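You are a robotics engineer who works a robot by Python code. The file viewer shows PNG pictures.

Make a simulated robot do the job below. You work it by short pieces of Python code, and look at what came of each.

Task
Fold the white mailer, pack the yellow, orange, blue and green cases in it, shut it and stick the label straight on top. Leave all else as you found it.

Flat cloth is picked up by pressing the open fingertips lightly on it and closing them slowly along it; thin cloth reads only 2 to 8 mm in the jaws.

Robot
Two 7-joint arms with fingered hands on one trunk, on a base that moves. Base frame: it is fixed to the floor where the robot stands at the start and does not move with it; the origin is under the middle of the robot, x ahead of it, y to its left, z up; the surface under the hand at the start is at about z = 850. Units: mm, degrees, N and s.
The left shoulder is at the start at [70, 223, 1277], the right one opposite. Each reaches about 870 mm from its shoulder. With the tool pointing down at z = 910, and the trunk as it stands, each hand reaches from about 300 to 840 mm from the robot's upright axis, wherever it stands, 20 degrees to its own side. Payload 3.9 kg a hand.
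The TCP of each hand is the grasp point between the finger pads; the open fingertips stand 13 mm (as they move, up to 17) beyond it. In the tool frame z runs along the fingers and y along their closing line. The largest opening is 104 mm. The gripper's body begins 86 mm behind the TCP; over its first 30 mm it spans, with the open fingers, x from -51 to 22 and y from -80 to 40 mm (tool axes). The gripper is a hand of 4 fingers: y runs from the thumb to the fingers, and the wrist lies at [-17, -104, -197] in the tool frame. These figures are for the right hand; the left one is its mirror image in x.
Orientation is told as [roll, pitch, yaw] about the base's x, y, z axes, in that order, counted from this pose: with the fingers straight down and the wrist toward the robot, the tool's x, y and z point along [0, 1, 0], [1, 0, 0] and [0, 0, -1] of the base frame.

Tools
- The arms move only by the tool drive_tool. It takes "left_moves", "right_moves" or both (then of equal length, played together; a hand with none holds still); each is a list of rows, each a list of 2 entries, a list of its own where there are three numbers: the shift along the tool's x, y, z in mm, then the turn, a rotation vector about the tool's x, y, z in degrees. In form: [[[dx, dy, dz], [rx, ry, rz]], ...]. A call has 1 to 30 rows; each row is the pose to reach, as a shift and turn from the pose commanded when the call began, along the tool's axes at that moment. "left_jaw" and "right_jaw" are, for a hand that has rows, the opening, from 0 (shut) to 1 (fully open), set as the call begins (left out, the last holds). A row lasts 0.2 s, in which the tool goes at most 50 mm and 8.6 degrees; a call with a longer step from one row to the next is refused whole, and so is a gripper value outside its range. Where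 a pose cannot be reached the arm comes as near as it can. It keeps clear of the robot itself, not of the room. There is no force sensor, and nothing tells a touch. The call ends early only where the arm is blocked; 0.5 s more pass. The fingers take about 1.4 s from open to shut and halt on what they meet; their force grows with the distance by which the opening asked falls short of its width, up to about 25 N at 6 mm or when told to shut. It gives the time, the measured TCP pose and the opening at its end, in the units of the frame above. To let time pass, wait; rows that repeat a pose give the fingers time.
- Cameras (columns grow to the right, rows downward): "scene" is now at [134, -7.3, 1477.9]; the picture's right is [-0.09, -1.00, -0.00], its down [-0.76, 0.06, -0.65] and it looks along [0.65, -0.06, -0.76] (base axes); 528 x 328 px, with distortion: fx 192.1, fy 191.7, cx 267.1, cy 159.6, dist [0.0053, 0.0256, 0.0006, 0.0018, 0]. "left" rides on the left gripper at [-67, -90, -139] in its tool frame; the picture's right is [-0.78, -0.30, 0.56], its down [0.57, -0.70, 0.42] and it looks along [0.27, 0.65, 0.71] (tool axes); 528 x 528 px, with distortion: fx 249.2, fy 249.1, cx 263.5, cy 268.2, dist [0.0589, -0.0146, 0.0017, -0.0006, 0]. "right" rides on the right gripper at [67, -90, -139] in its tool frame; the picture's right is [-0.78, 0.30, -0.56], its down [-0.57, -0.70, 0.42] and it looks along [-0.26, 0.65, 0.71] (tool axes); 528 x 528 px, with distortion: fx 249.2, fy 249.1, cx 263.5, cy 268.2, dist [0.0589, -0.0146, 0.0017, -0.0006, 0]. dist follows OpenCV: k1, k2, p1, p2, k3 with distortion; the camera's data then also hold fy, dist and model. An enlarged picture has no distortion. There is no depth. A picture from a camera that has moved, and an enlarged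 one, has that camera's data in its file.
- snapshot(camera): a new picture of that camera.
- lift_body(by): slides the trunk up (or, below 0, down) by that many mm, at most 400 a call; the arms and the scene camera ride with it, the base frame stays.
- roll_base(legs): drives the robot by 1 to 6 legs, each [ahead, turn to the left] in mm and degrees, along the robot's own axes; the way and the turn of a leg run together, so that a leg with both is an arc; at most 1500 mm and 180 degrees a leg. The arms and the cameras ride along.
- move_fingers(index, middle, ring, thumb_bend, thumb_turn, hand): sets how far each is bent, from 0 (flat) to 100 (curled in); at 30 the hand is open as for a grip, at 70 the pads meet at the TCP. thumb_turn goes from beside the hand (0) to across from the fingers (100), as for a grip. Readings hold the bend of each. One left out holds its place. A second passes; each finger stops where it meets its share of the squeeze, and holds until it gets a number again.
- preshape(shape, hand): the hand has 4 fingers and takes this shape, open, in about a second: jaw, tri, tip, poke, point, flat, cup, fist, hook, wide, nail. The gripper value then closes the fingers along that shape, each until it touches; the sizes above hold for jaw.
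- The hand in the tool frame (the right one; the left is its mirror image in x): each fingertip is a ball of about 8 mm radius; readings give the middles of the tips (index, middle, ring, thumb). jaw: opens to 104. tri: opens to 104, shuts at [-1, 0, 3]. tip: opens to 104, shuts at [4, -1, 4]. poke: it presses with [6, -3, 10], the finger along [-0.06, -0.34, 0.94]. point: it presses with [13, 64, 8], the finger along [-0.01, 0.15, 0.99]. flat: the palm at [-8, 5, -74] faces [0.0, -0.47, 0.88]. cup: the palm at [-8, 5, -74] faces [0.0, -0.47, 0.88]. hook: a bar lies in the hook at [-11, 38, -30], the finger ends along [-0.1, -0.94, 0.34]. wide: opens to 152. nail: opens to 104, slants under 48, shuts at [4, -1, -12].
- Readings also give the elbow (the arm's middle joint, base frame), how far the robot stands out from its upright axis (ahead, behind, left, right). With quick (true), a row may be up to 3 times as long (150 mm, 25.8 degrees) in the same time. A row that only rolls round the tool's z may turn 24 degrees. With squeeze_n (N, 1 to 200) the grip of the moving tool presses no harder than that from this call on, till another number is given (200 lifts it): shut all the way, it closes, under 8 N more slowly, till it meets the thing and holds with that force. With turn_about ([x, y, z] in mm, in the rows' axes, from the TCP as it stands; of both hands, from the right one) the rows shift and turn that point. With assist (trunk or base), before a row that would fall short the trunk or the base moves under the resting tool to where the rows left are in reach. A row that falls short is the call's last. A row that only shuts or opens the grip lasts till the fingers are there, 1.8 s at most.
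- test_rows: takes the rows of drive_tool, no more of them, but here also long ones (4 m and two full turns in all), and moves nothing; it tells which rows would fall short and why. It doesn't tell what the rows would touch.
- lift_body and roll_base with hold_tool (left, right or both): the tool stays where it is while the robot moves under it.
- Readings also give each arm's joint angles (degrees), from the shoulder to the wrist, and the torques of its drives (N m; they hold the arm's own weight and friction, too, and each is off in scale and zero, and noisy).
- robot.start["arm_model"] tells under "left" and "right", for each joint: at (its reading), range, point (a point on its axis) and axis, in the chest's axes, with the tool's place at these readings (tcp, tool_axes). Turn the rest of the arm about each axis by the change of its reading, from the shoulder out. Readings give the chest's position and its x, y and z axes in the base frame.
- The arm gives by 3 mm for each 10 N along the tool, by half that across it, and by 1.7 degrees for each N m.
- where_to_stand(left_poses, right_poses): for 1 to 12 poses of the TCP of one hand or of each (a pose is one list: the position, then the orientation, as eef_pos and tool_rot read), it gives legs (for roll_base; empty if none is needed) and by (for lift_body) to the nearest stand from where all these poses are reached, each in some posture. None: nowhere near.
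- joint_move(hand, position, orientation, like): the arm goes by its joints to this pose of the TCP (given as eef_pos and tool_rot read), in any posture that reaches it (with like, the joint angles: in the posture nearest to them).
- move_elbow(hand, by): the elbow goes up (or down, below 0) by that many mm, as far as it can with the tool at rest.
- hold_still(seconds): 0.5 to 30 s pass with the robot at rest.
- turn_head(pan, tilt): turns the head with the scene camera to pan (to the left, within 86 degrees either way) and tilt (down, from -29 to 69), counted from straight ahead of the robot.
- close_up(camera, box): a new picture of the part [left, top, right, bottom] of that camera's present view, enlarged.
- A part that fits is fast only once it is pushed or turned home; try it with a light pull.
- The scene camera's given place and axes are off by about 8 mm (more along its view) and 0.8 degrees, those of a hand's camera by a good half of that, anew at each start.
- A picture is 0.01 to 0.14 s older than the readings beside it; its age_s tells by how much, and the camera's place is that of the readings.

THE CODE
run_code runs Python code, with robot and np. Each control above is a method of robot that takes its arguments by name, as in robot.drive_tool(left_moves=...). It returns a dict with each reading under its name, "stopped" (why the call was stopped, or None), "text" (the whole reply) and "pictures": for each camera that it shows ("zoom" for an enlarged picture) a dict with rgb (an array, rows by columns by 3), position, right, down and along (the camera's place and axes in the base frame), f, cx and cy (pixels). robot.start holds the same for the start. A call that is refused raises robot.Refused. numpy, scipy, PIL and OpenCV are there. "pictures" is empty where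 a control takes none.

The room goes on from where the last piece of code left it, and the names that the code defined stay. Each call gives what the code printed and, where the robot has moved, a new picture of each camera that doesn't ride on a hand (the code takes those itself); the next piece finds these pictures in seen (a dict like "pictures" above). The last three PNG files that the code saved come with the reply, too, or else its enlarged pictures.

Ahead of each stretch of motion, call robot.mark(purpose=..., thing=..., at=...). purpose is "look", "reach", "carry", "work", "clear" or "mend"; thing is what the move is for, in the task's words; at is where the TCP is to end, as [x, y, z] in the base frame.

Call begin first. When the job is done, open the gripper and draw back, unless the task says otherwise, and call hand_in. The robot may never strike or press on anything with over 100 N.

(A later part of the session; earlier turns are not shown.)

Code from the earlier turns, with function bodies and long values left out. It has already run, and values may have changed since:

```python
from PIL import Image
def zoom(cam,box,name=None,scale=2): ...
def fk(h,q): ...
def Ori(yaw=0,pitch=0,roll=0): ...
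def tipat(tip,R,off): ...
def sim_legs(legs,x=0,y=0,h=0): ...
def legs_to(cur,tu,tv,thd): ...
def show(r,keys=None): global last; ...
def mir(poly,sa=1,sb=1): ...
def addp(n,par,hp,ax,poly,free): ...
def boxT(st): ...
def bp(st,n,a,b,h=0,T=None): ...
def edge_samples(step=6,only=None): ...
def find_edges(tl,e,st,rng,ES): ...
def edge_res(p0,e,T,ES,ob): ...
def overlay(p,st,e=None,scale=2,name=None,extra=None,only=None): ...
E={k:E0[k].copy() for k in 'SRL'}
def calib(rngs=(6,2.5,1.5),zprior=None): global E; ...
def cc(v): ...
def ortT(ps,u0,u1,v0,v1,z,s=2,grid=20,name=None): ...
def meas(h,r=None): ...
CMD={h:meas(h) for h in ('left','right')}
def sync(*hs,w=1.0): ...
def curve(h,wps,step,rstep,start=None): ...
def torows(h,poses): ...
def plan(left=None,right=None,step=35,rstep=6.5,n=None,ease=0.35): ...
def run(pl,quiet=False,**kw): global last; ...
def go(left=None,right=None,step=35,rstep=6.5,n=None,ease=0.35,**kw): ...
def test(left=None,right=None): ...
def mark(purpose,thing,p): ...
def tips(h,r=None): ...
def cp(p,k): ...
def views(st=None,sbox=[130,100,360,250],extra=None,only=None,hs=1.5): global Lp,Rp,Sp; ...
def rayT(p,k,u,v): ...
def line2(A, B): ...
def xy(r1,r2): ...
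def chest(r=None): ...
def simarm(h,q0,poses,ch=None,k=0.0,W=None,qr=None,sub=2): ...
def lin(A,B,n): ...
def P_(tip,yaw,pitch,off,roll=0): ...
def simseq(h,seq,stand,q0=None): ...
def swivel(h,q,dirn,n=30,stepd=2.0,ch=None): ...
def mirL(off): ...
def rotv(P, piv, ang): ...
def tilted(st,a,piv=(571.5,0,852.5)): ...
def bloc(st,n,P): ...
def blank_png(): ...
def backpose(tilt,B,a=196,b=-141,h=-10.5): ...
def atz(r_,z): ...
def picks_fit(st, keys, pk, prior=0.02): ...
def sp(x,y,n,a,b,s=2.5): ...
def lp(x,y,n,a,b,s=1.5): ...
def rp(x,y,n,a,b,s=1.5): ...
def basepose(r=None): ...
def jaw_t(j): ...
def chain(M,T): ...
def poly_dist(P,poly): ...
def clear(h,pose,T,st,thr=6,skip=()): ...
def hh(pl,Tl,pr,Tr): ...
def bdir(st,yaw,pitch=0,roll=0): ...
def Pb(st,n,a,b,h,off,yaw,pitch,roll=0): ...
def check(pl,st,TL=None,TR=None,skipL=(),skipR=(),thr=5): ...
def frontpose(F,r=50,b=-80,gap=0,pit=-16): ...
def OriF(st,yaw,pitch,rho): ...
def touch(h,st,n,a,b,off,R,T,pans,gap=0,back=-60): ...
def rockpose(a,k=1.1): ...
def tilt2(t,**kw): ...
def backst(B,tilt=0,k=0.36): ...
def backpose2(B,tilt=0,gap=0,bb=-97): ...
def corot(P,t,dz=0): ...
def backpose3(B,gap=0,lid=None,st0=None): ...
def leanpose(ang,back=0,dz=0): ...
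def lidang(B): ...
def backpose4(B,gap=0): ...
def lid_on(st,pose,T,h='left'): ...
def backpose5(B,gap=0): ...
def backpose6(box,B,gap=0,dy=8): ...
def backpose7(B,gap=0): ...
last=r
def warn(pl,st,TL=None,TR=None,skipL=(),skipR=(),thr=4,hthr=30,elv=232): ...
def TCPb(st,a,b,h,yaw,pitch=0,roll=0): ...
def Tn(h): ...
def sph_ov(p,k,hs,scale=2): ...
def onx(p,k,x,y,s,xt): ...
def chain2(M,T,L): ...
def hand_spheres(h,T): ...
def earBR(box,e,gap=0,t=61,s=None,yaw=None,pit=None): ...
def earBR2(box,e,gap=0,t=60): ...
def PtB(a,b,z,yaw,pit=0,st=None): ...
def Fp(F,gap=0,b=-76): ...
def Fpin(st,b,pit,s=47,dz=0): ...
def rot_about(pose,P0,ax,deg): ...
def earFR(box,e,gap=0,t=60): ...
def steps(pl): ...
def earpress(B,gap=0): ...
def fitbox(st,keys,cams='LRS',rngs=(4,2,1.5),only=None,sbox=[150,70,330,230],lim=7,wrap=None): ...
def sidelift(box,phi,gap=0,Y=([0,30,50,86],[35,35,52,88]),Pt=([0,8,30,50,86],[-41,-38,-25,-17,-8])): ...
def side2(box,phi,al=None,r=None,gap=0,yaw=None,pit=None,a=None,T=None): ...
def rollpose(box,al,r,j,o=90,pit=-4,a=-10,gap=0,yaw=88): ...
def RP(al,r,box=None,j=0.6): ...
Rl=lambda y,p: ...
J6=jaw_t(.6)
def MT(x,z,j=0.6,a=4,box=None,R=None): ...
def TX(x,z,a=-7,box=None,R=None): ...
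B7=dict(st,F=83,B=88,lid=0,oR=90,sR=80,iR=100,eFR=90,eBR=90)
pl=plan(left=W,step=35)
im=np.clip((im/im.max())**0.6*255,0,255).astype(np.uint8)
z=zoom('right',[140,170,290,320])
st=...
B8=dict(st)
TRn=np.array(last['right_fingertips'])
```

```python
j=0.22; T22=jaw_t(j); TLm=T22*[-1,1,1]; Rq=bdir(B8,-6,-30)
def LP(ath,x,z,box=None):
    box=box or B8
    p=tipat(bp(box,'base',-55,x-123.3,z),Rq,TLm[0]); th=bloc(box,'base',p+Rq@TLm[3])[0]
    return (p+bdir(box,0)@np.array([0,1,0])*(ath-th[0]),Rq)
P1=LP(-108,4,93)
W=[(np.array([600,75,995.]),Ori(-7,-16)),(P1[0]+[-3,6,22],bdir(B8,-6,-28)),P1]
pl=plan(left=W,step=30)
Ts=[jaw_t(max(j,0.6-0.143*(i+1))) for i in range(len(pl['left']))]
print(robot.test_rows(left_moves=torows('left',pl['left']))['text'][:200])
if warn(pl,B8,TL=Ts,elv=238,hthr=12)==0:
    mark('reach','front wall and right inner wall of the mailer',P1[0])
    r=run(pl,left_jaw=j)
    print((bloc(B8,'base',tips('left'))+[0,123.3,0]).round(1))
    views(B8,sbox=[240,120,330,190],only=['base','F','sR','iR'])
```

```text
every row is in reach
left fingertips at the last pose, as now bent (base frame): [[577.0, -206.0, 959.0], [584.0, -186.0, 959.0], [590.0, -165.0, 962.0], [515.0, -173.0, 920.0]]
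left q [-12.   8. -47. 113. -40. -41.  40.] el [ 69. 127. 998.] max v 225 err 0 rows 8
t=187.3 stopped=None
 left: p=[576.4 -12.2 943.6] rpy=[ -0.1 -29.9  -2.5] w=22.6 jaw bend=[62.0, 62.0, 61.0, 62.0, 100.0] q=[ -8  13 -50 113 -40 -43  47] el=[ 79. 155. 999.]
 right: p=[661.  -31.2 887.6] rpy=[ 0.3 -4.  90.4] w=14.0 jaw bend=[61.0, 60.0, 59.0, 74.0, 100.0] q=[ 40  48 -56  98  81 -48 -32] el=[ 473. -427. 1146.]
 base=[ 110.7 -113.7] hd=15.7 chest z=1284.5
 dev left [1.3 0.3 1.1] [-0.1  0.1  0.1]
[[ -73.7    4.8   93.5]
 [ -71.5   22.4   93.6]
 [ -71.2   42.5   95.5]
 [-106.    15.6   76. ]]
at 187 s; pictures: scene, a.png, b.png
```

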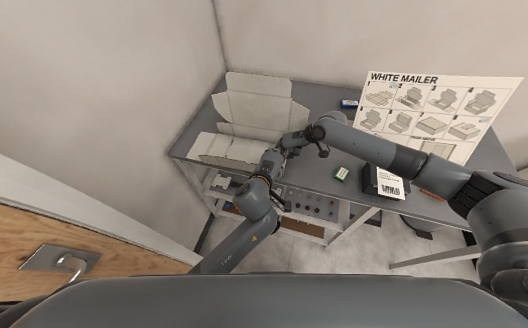

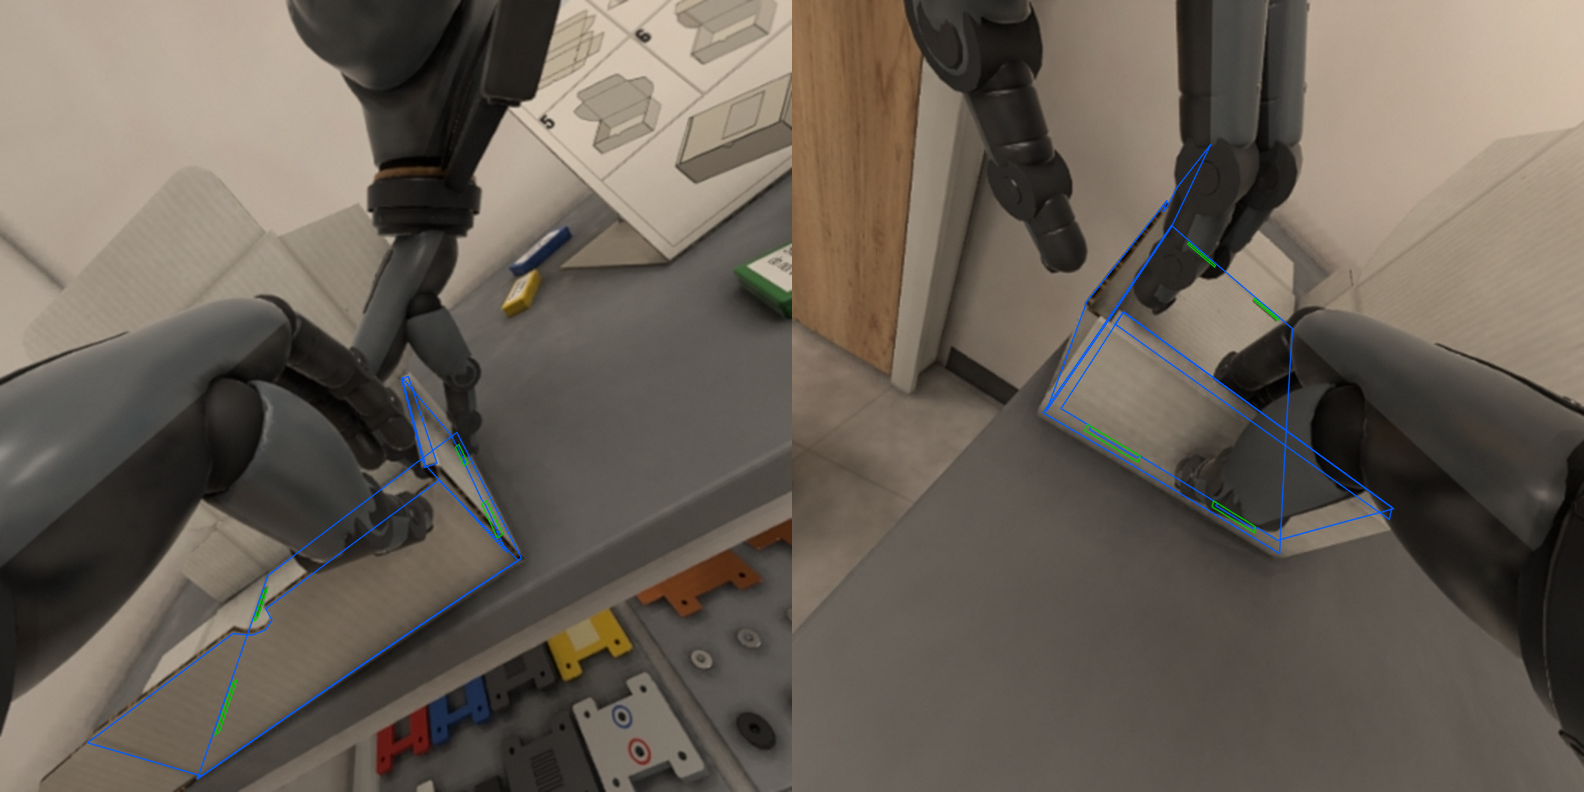

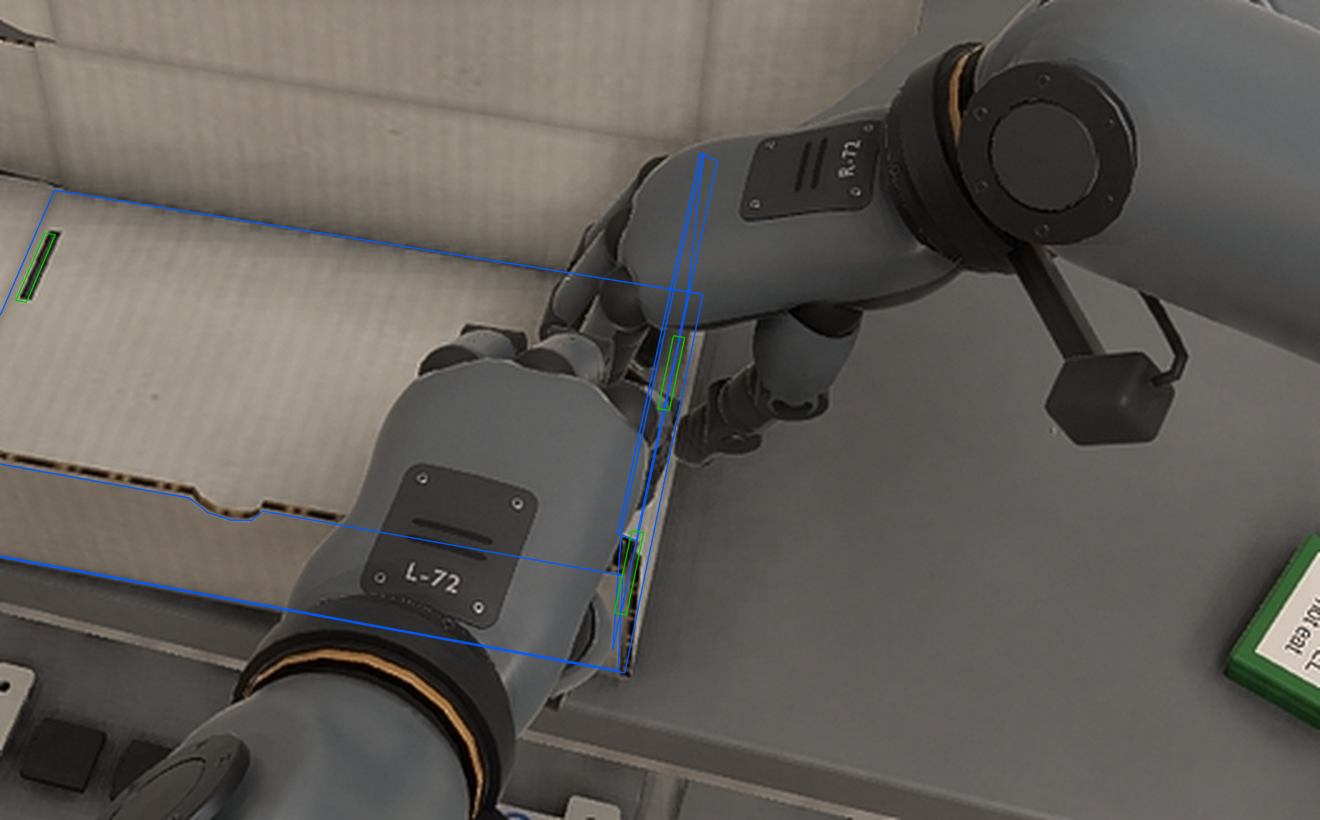

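```python
zl=zoom('left',[235,245,325,335]); zr=zoom('right',[185,160,275,250])
tp=tips('left')
ex=[np.array([tp[0],tp[0]-[0,0,15]]),np.array([bp(B8,'base',-77.5,4-123.3,79),bp(B8,'base',0,4-123.3,79)])]
Image.fromarray(np.hstack([overlay(zl,B8,E['L'],1.5,extra=ex,only=['sR','oR']),overlay(zr,B8,E['R'],1.5,extra=ex,only=['sR','oR'])])).save('a.png')
```

```text
at 187 s; pictures: a.png
```

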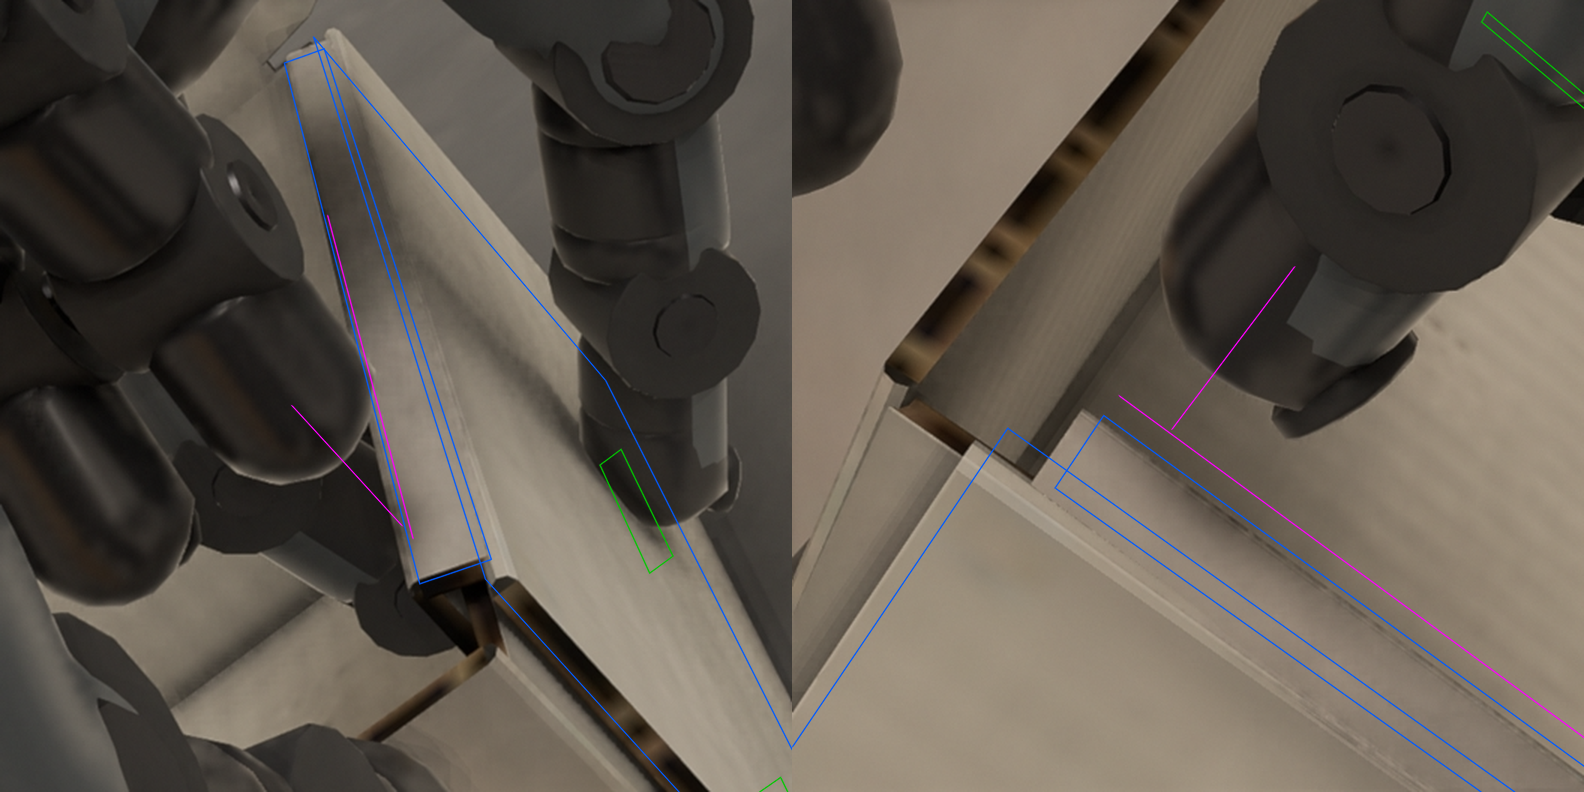

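```python
def tri2(rays):
    A=np.zeros((3,3)); b=np.zeros(3)
    for o,d in rays: M=np.eye(3)-np.outer(d,d); A+=M; b+=M@o
    X=np.linalg.solve(A,b); return X,max(np.linalg.norm(np.cross(X-o,d)) for o,d in rays)
f=lambda x:(x+.5)/1.5-.5
for nm,l,r_ in [('strip in',(413,578),(290,410)),('strip out',(490,555),(240,480)),('outer top',(508,577),(172,452)),('F corner',(492,655),(93,372))]:
    X,e=tri2([rayT(zl,'L',f(l[0]),f(l[1])),rayT(zr,'R',f(r_[0]),f(r_[1]))]); print(nm,(bloc(B8,'base',X)[0]+[0,123.3,0]).round(1),round(e,1))
X,e=tri2([rayT(zl,'L',f(292),f(405)),rayT(zr,'R',f(470),f(318))]); print('tip',(bloc(B8,'base',X)[0]+[0,123.3,0]).round(1),round(e,1))
```

```text
strip in [-78.6   5.6  76. ] 0.7
strip out [-78.8  -0.4  73.8] 0.5
outer top [-82.9  -1.3  73.4] 0.6
F corner [-89.3   2.3  72.1] 0.9
tip [-73.2   4.1  91.7] 1.7
at 187 s; pictures: none, as the robot has not moved
```

```python
mark('work','right inner wall of the mailer',LP(-87,4,76)[0])
r=run({'right':[CMD['right']]},squeeze_n=10,quiet=True)
dz=-0.5
W=[LP(-105,3.6,87.5+dz),LP(-100,3.6,85+dz),LP(-95,3.6,84.5+dz),LP(-91,3.6,84.5+dz),LP(-88,3.6,84+dz),LP(-87,3.6,82+dz),LP(-87,3.6,79.5+dz),LP(-87,3.6,77.5+dz)]
pl={'left':W}; steps(pl)
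print(last['left_joint torques'])
r=run(pl); print(last['left_joint torques'])
print((bloc(B8,'base',tips('left'))+[0,123.3,0]).round(1))
zl=zoom('left',[225,215,345,335]); zr=zoom('right',[185,160,305,280])
Image.fromarray(np.hstack([overlay(zl,B8,E['L'],1.5,only=['sR']),overlay(zr,B8,E['R'],1.5,only=['sR'])])).save('a.png')
```

```text
dev right [1.1 0.7 0.7] [-0.   0.3  0. ]
left max step 6.8 0.0
[5.61, -3.36, 0.67, 9.17, -1.08, 0.71, 0.08]
t=190.0 stopped=None
 left: p=[596.4 -12.1 929.8] rpy=[ -0.2 -30.1  -2.5] w=24.2 jaw bend=[61.0, 62.0, 61.0, 60.0, 100.0] q=[ -5  11 -48 108 -39 -41  48] el=[100. 150. 997.]
 right: p=[661.1 -31.1 887.8] rpy=[ 0.2 -4.  90.3] w=14.9 jaw bend=[61.0, 60.0, 59.0, 74.0, 100.0] q=[ 40  48 -56  98  81 -48 -32] el=[ 473. -427. 1146.]
 base=[ 110.7 -113.7] hd=15.7 chest z=1285.0
 dev left [ 0.3 -0.4  3.5] [-0.2 -0.1  0.1]
[4.65, -3.49, 0.89, 5.88, -0.47, 0.3, 0.03]
[[-53.7   2.1  79.8]
 [-51.8  21.3  80. ]
 [-51.5  41.4  81.9]
 [-87.9  14.9  60.9]]
at 190 s; pictures: scene, a.png
```

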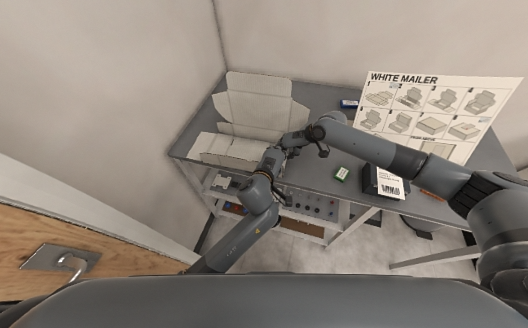

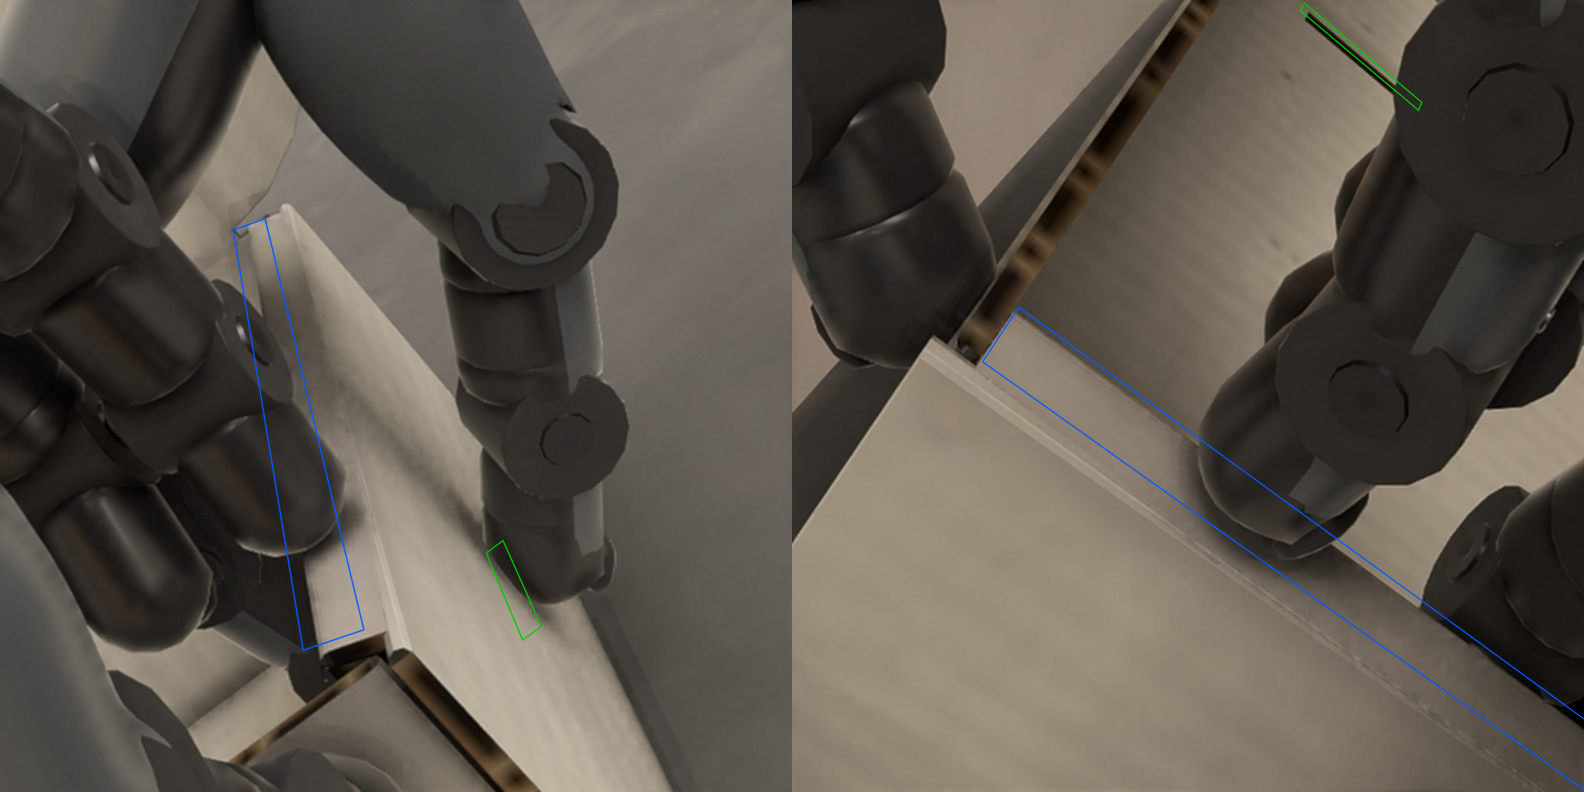

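```python
def strip(pairs,box):
    for nm,l,r_ in pairs:
        X,e=tri2([rayT(zl,'L',f(l[0]),f(l[1])),rayT(zr,'R',f(r_[0]-792),f(r_[1]))]); print(nm,(bloc(box,'base',X)[0]+[0,123.3,0]).round(1),round(e,1))
zl=zoom('left',[258,290,303,335]); zr=zoom('right',[195,190,240,235])
Image.fromarray(np.hstack([overlay(zl,None,E['L'],1.5),overlay(zr,None,E['R'],1.5)])).save('a.png')
```

```text
at 190 s; pictures: a.png
```

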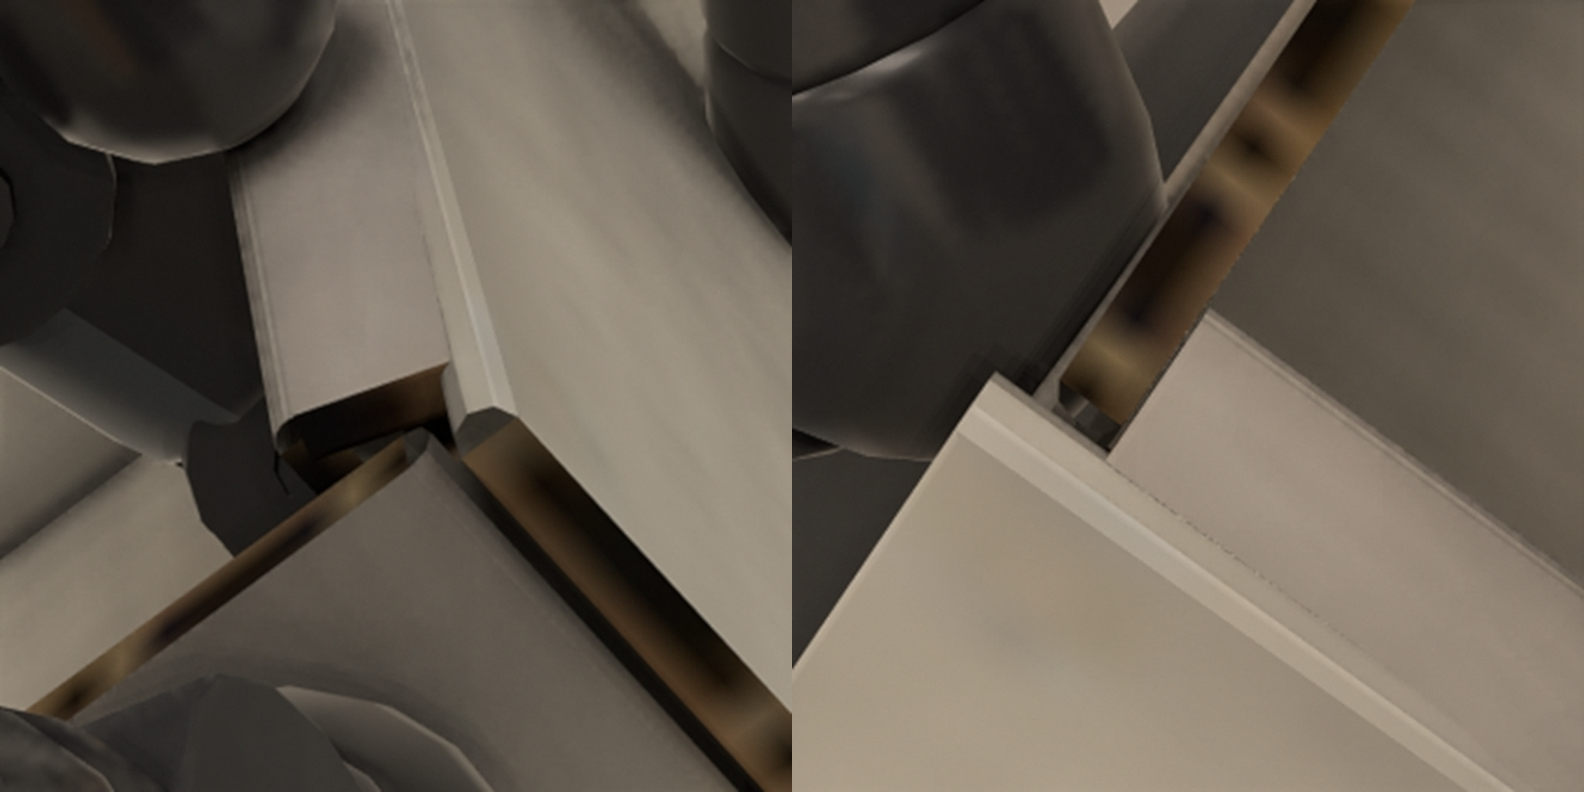

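```python
strip([('in',(290,414),(1202,322)),('out',(448,362),(1108,455)),('o top',(497,407),(975,405)),('F corner',(422,428),(1090,415))],B8)
```

```text
in [-77.7   4.8  74.3] 0.7
out [-77.9  -1.   72.3] 0.8
o top [-81.9  -2.1  71.9] 0.8
F corner [-78.9   1.2  71.4] 0.8
at 190 s; pictures: none, as the robot has not moved
```

```python
W=[LP(-87,5.2,81),LP(-87,6.2,81),LP(-87,6.2,78),LP(-87,6.2,75.5),LP(-87,6.2,73.5)]
r=run({'left':W}); print(last['left_joint torques'],last['right_fingertips'])
print((bloc(B8,'base',tips('left'))+[0,123.3,0]).round(1))
zl=zoom('left',[258,290,303,335]); zr=zoom('right',[195,190,240,235])
Image.fromarray(np.hstack([overlay(zl,None,E['L'],1.5),overlay(zr,None,E['R'],1.5)])).save('a.png')
```

```text
t=191.3 stopped=None
 left: p=[595.7 -10.2 929.8] rpy=[ -0.5 -30.5  -2.4] w=23.5 jaw bend=[60.0, 62.0, 61.0, 61.0, 100.0] q=[ -6  11 -48 108 -40 -40  48] el=[ 97. 152. 999.]
 right: p=[660.9 -31.1 887.9] rpy=[ 0.1 -3.9 90.3] w=14.9 jaw bend=[61.0, 60.0, 59.0, 74.0, 100.0] q=[ 40  48 -56  98  81 -48 -32] el=[ 472. -426. 1150.]
 base=[ 110.7 -113.7] hd=15.7 chest z=1286.0
 dev left [-0.3 -1.2  7. ] [-0.5 -0.5  0. ]
[3.53, -1.66, 2.21, 3.64, -0.2, -0.44, -0.14] [[9.0, 19.4, 3.4], [-10.5, 21.2, 2.9], [-31.2, 22.6, 0.1], [0.5, -0.9, 1.1]]
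[[-54.3   4.   79.9]
 [-52.4  23.2  80.1]
 [-52.1  43.3  81.9]
 [-86.8  16.3  62.4]]
at 191 s; pictures: scene, a.png
```

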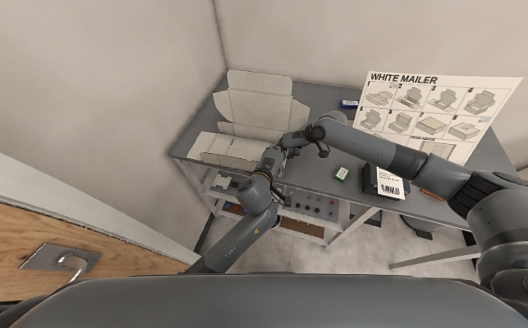

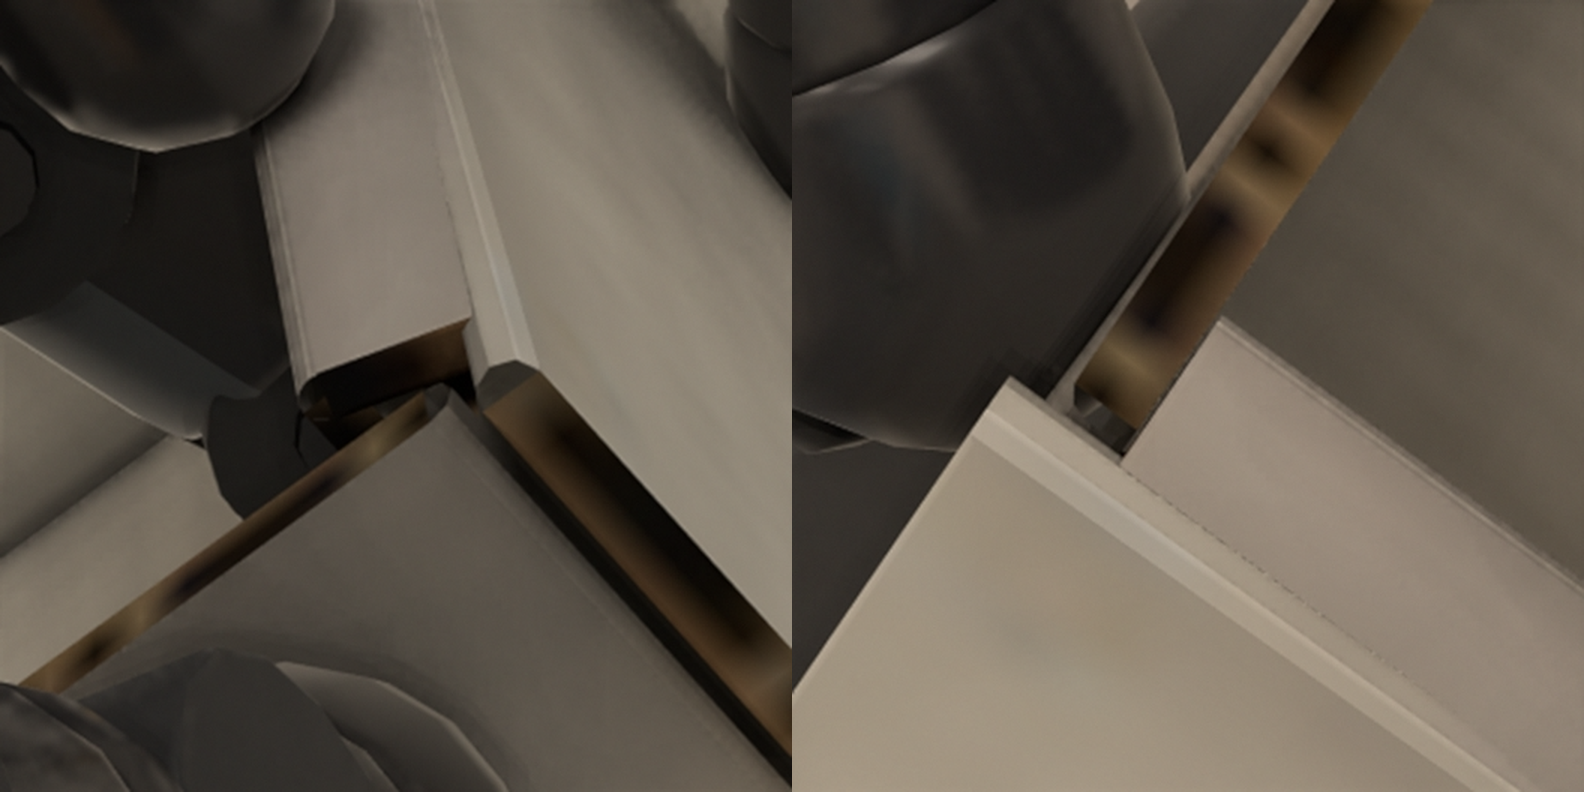

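```python
r=run({'right':[CMD['right']]*3},squeeze_n=4); print(last['left_joint torques'],last['right_fingertips'],(meas('left')[0]-CMD['left'][0]).round(1))
print((bloc(B8,'base',tips('left'))+[0,123.3,0]).round(1))
zl=zoom('left',[258,290,303,335]); zr=zoom('right',[195,190,240,235])
Image.fromarray(np.hstack([overlay(zl,None,E['L'],1.5),overlay(zr,None,E['R'],1.5)])).save('a.png')
```

```text
t=192.5 stopped=None
 left: p=[595.9 -10.2 929.5] rpy=[ -0.6 -30.5  -2.3] w=23.9 jaw bend=[60.0, 62.0, 63.0, 61.0, 100.0] q=[ -6  11 -48 108 -40 -40  48] el=[ 97. 153. 997.]
 right: p=[659.1 -30.4 887.2] rpy=[ 0.2 -3.9 90.4] w=11.8 jaw bend=[60.0, 59.0, 58.0, 73.0, 100.0] q=[ 40  48 -56  98  81 -48 -32] el=[ 474. -425. 1148.]
 base=[ 110.6 -113.7] hd=15.7 chest z=1285.9
 dev right [-0.7  1.3  0.1] [-0.1  0.2  0. ]
[3.87, -1.36, 1.74, 4.0, -0.2, -0.47, -0.16] [[9.2, 20.7, 3.9], [-10.5, 22.4, 3.9], [-31.8, 22.0, -0.2], [-0.5, -2.0, 2.0]] [-0.1 -1.1  6.7]
[[-54.1   4.1  79.7]
 [-52.2  23.3  79.8]
 [-53.8  44.2  80.9]
 [-86.6  16.4  62.1]]
at 192 s; pictures: scene, a.png
```

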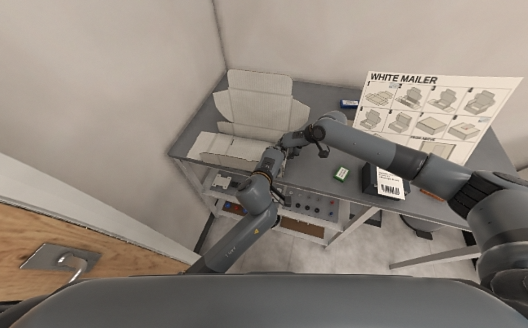

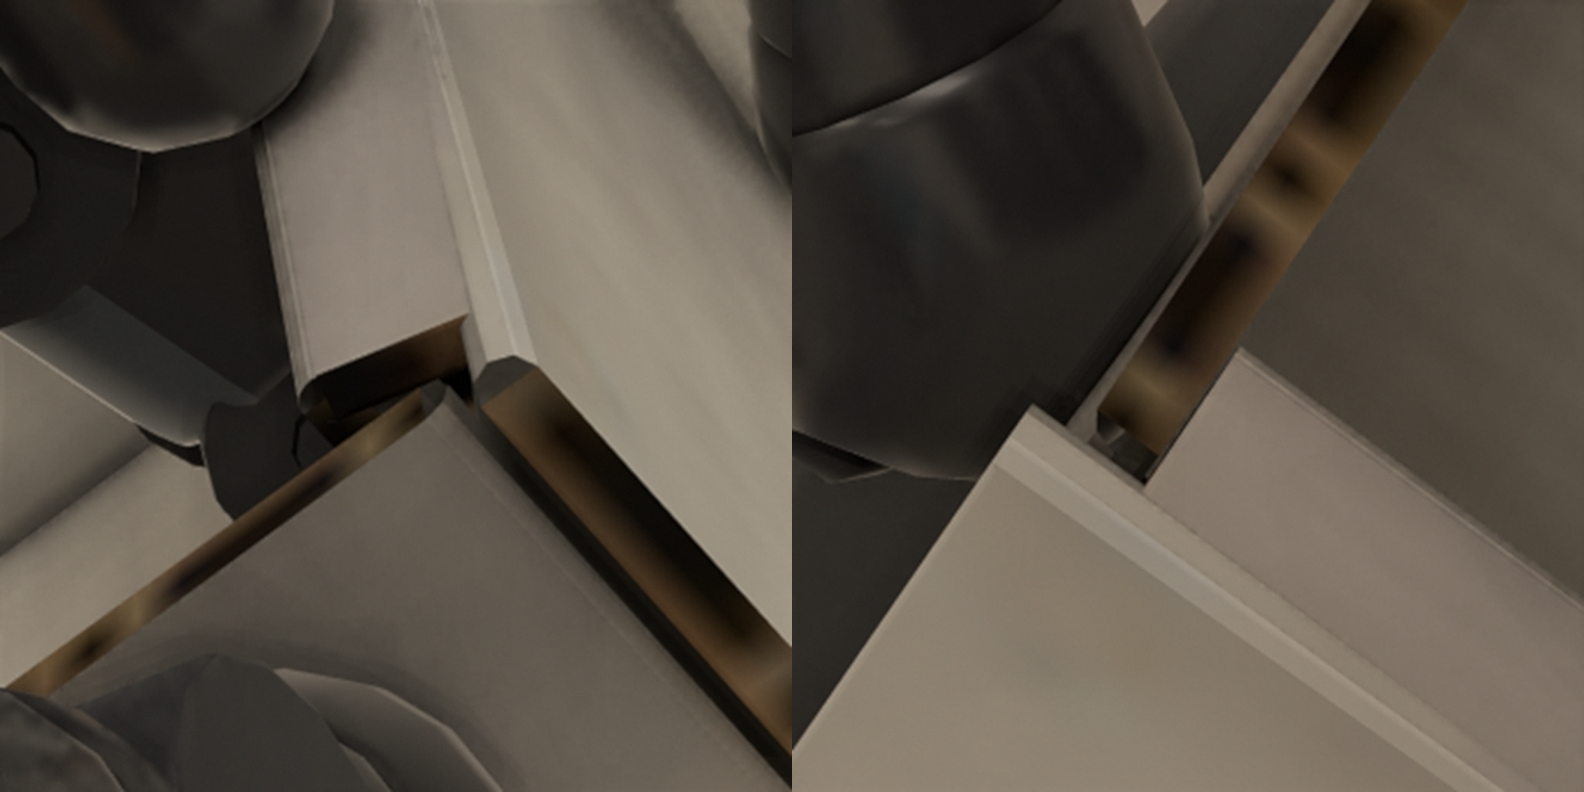

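```python
def onA(p,k,x,y,a,box,s=1.5):
    o,d=rayT(p,k,(x+.5)/s-.5,(y+.5)/s-.5); o2=bloc(box,'base',o)[0]; d2=bloc(box,'base',o+d)[0]-o2
    X=o2+d2*(a-o2[0])/d2[0]; return X+[0,123.3,0]
for nm,pts in [('8N',[(290,414),(448,362)]),('20N',[(315,375),(470,318)]),('now',[(315,378),(467,315)]),('F top',[(35,683),(425,387)]),('o edge',[(535,368),(790,650)]),('o thick',[(478,402),(535,368)]),('s thick',[(467,315),(470,365)])]:
    A_,B_=[onA(zl,'L',x,y,-77.7,B8) for x,y in pts]; d=A_-B_; print(nm,A_.round(1),B_.round(1),round(np.degrees(np.arctan2(d[2],d[1])),1),round(np.hypot(d[1],d[2]),2))
strip([('in',(315,378),(1235,355)),('out',(467,315),(1147,487))],B8)
```

```text
8N [-77.7   7.   73.7] [-77.7   1.2  71.5] 20.4 6.18
20N [-77.7   5.2  74.3] [-77.7  -0.6  72.4] 18.2 6.12
now [-77.7   5.3  74.2] [-77.7  -0.6  72.6] 15.6 6.11
F top [-77.7  21.5  71. ] [-77.7   2.5  71.3] -0.8 19.02
o edge [-77.7  -1.1  69.2] [-77.7  -1.1  53.1] 89.9 16.11
o thick [-77.7   1.4  69.5] [-77.7  -1.1  69.2] 6.1 2.5
s thick [-77.7  -0.6  72.6] [-77.7   0.6  70.9] 124.6 2.09
in [-77.8   5.4  74.5] 0.2
out [-77.9  -0.5  72.9] 0.3
at 192 s; pictures: none, as the robot has not moved
```

```python
W=[LP(-87,6.2,72),LP(-87,6.2,70.5),LP(-87,6.2,69.5)]
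r=run({'left':W}); print(last['left_joint torques'],last['right_fingertips'])
print((bloc(B8,'base',tips('left'))+[0,123.3,0]).round(1))
zl=zoom('left',[258,290,303,335]); zr=zoom('right',[195,190,240,235])
Image.fromarray(np.hstack([overlay(zl,None,E['L'],1.5),overlay(zr,None,E['R'],1.5)])).save('a.png')
```

```text
t=193.4 stopped=None
 left: p=[595.3 -10.6 927.6] rpy=[ -0.6 -30.8  -2.4] w=24.2 jaw bend=[59.0, 62.0, 65.0, 61.0, 100.0] q=[ -6  11 -47 108 -40 -39  49] el=[ 92. 150. 998.]
 right: p=[658.9 -30.5 887.2] rpy=[ 0.2 -3.9 90.4] w=10.1 jaw bend=[60.0, 59.0, 58.0, 72.0, 100.0] q=[ 40  48 -56  98  81 -48 -32] el=[ 474. -425. 1148.]
 base=[ 110.7 -113.7] hd=15.7 chest z=1286.7
 dev left [-0.7 -1.5  8.9] [-0.6 -0.8 -0. ]
[2.21, -0.17, 1.48, 2.22, 0.22, -0.75, -0.16] [[9.2, 20.7, 3.9], [-10.8, 22.5, 4.0], [-31.8, 22.0, -0.2], [-0.7, -2.0, 1.8]]
[[-52.3   3.9  79.5]
 [-53.5  23.6  77.4]
 [-57.2  43.8  78.3]
 [-86.2  16.   61.1]]
at 193 s; pictures: scene, a.png
```

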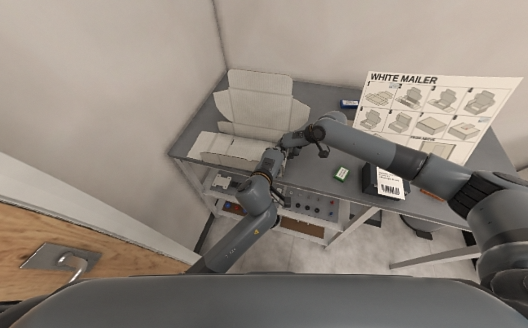

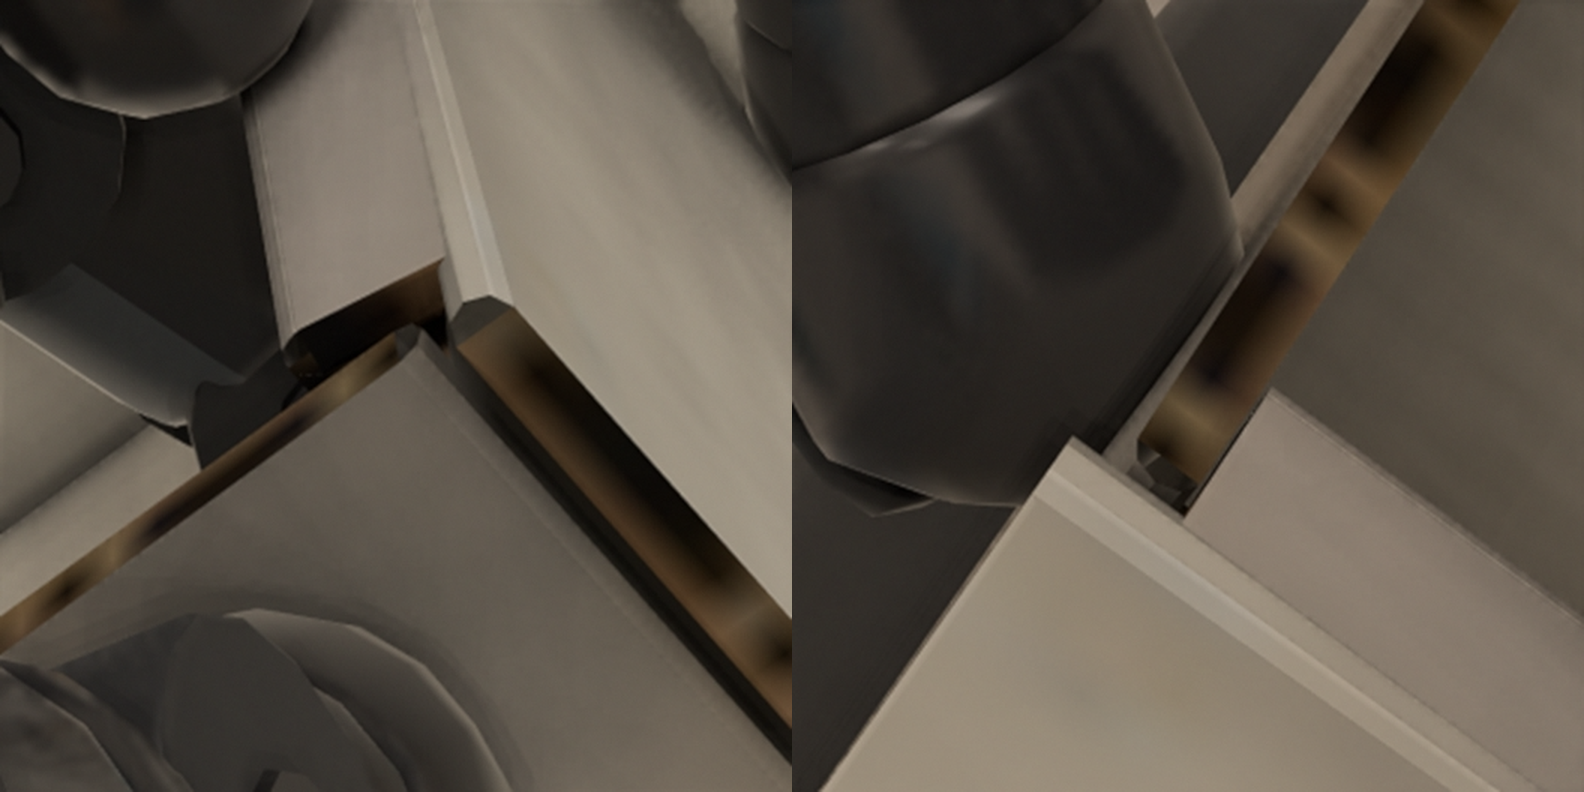

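```python
for nm,pts in [('now',[(300,330),(443,257)]),('F top',[(0,613),(398,330)])]:
    A_,B_=[onA(zl,'L',x,y,-77.7,B8) for x,y in pts]; d=A_-B_; print(nm,A_.round(1),B_.round(1),round(np.degrees(np.arctan2(d[2],d[1])),1),round(np.hypot(d[1],d[2]),2))
views(None,sbox=[240,120,330,190])
```

```text
now [-77.7   5.2  75.3] [-77.7  -0.7  74.3] 10.3 5.97
F top [-77.7  21.2  73.3] [-77.7   2.4  73. ] 1.1 18.78
at 193 s; pictures: a.png, b.png
```

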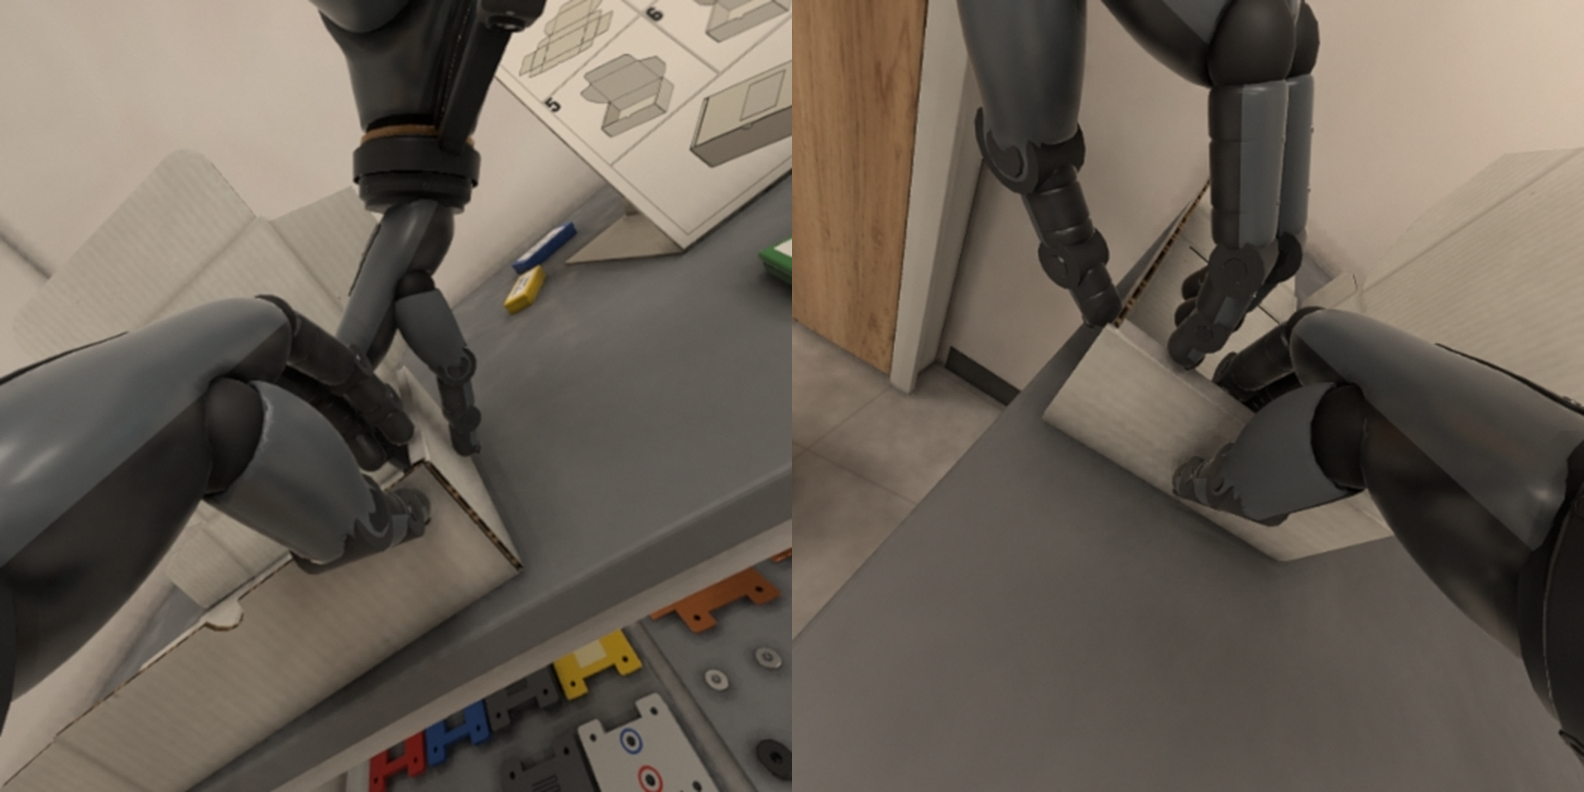

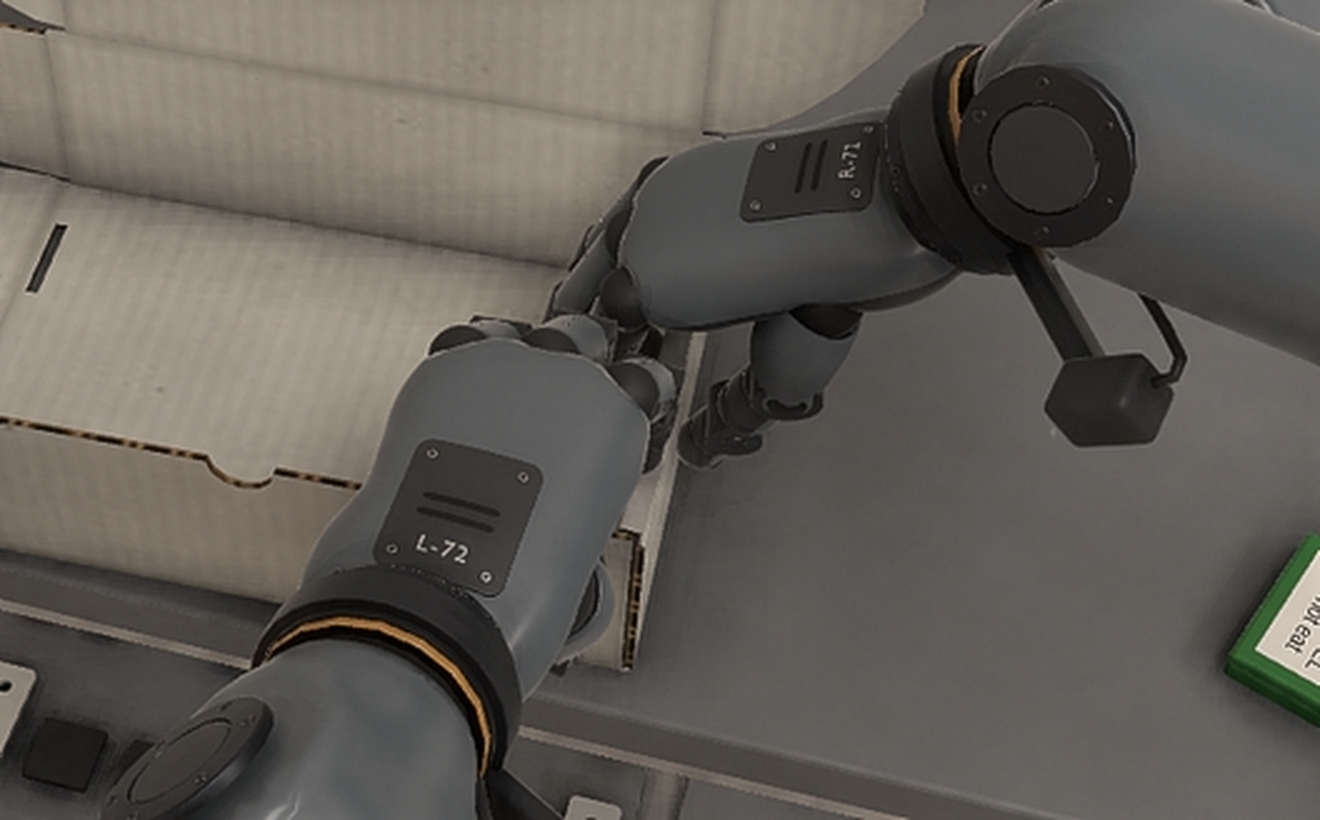

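```python
W=[LP(-87.3,6.4,68),LP(-87.6,6.6,66.2),LP(-88,6.6,64.5)]
r=run({'left':W}); print(last['left_joint torques'],last['right_fingertips'])
print((bloc(B8,'base',tips('left'))+[0,123.3,0]).round(1))
zl=zoom('left',[258,285,303,330]); zr=zoom('right',[195,190,240,235])
Image.fromarray(np.hstack([overlay(zl,None,E['L'],1.5),overlay(zr,None,E['R'],1.5)])).save('a.png')
```

```text
t=194.2 stopped=None
 left: p=[594.2  -9.7 926.3] rpy=[ -0.7 -31.5  -2.4] w=23.8 jaw bend=[58.0, 62.0, 65.0, 61.0, 100.0] q=[ -7  11 -47 107 -42 -38  49] el=[ 95. 151. 998.]
 right: p=[659.2 -31.5 886.9] rpy=[ 0.1 -3.9 90.4] w=10.0 jaw bend=[60.0, 59.0, 58.0, 72.0, 100.0] q=[ 40  48 -56  98  81 -48 -32] el=[ 474. -425. 1148.]
 base=[ 110.7 -113.7] hd=15.7 chest z=1286.3
 dev left [-0.8 -0.9 12.7] [-0.7 -1.5 -0.1]
[-0.33, 0.89, 1.03, -0.7, 0.94, -1.51, -0.28] [[9.2, 20.7, 3.9], [-10.8, 22.5, 4.0], [-31.8, 22.0, -0.2], [0.2, -1.9, 1.8]]
[[-52.8   5.1  79.8]
 [-54.7  24.6  76.3]
 [-58.3  44.8  77.1]
 [-86.5  17.   60. ]]
at 194 s; pictures: scene, a.png
```

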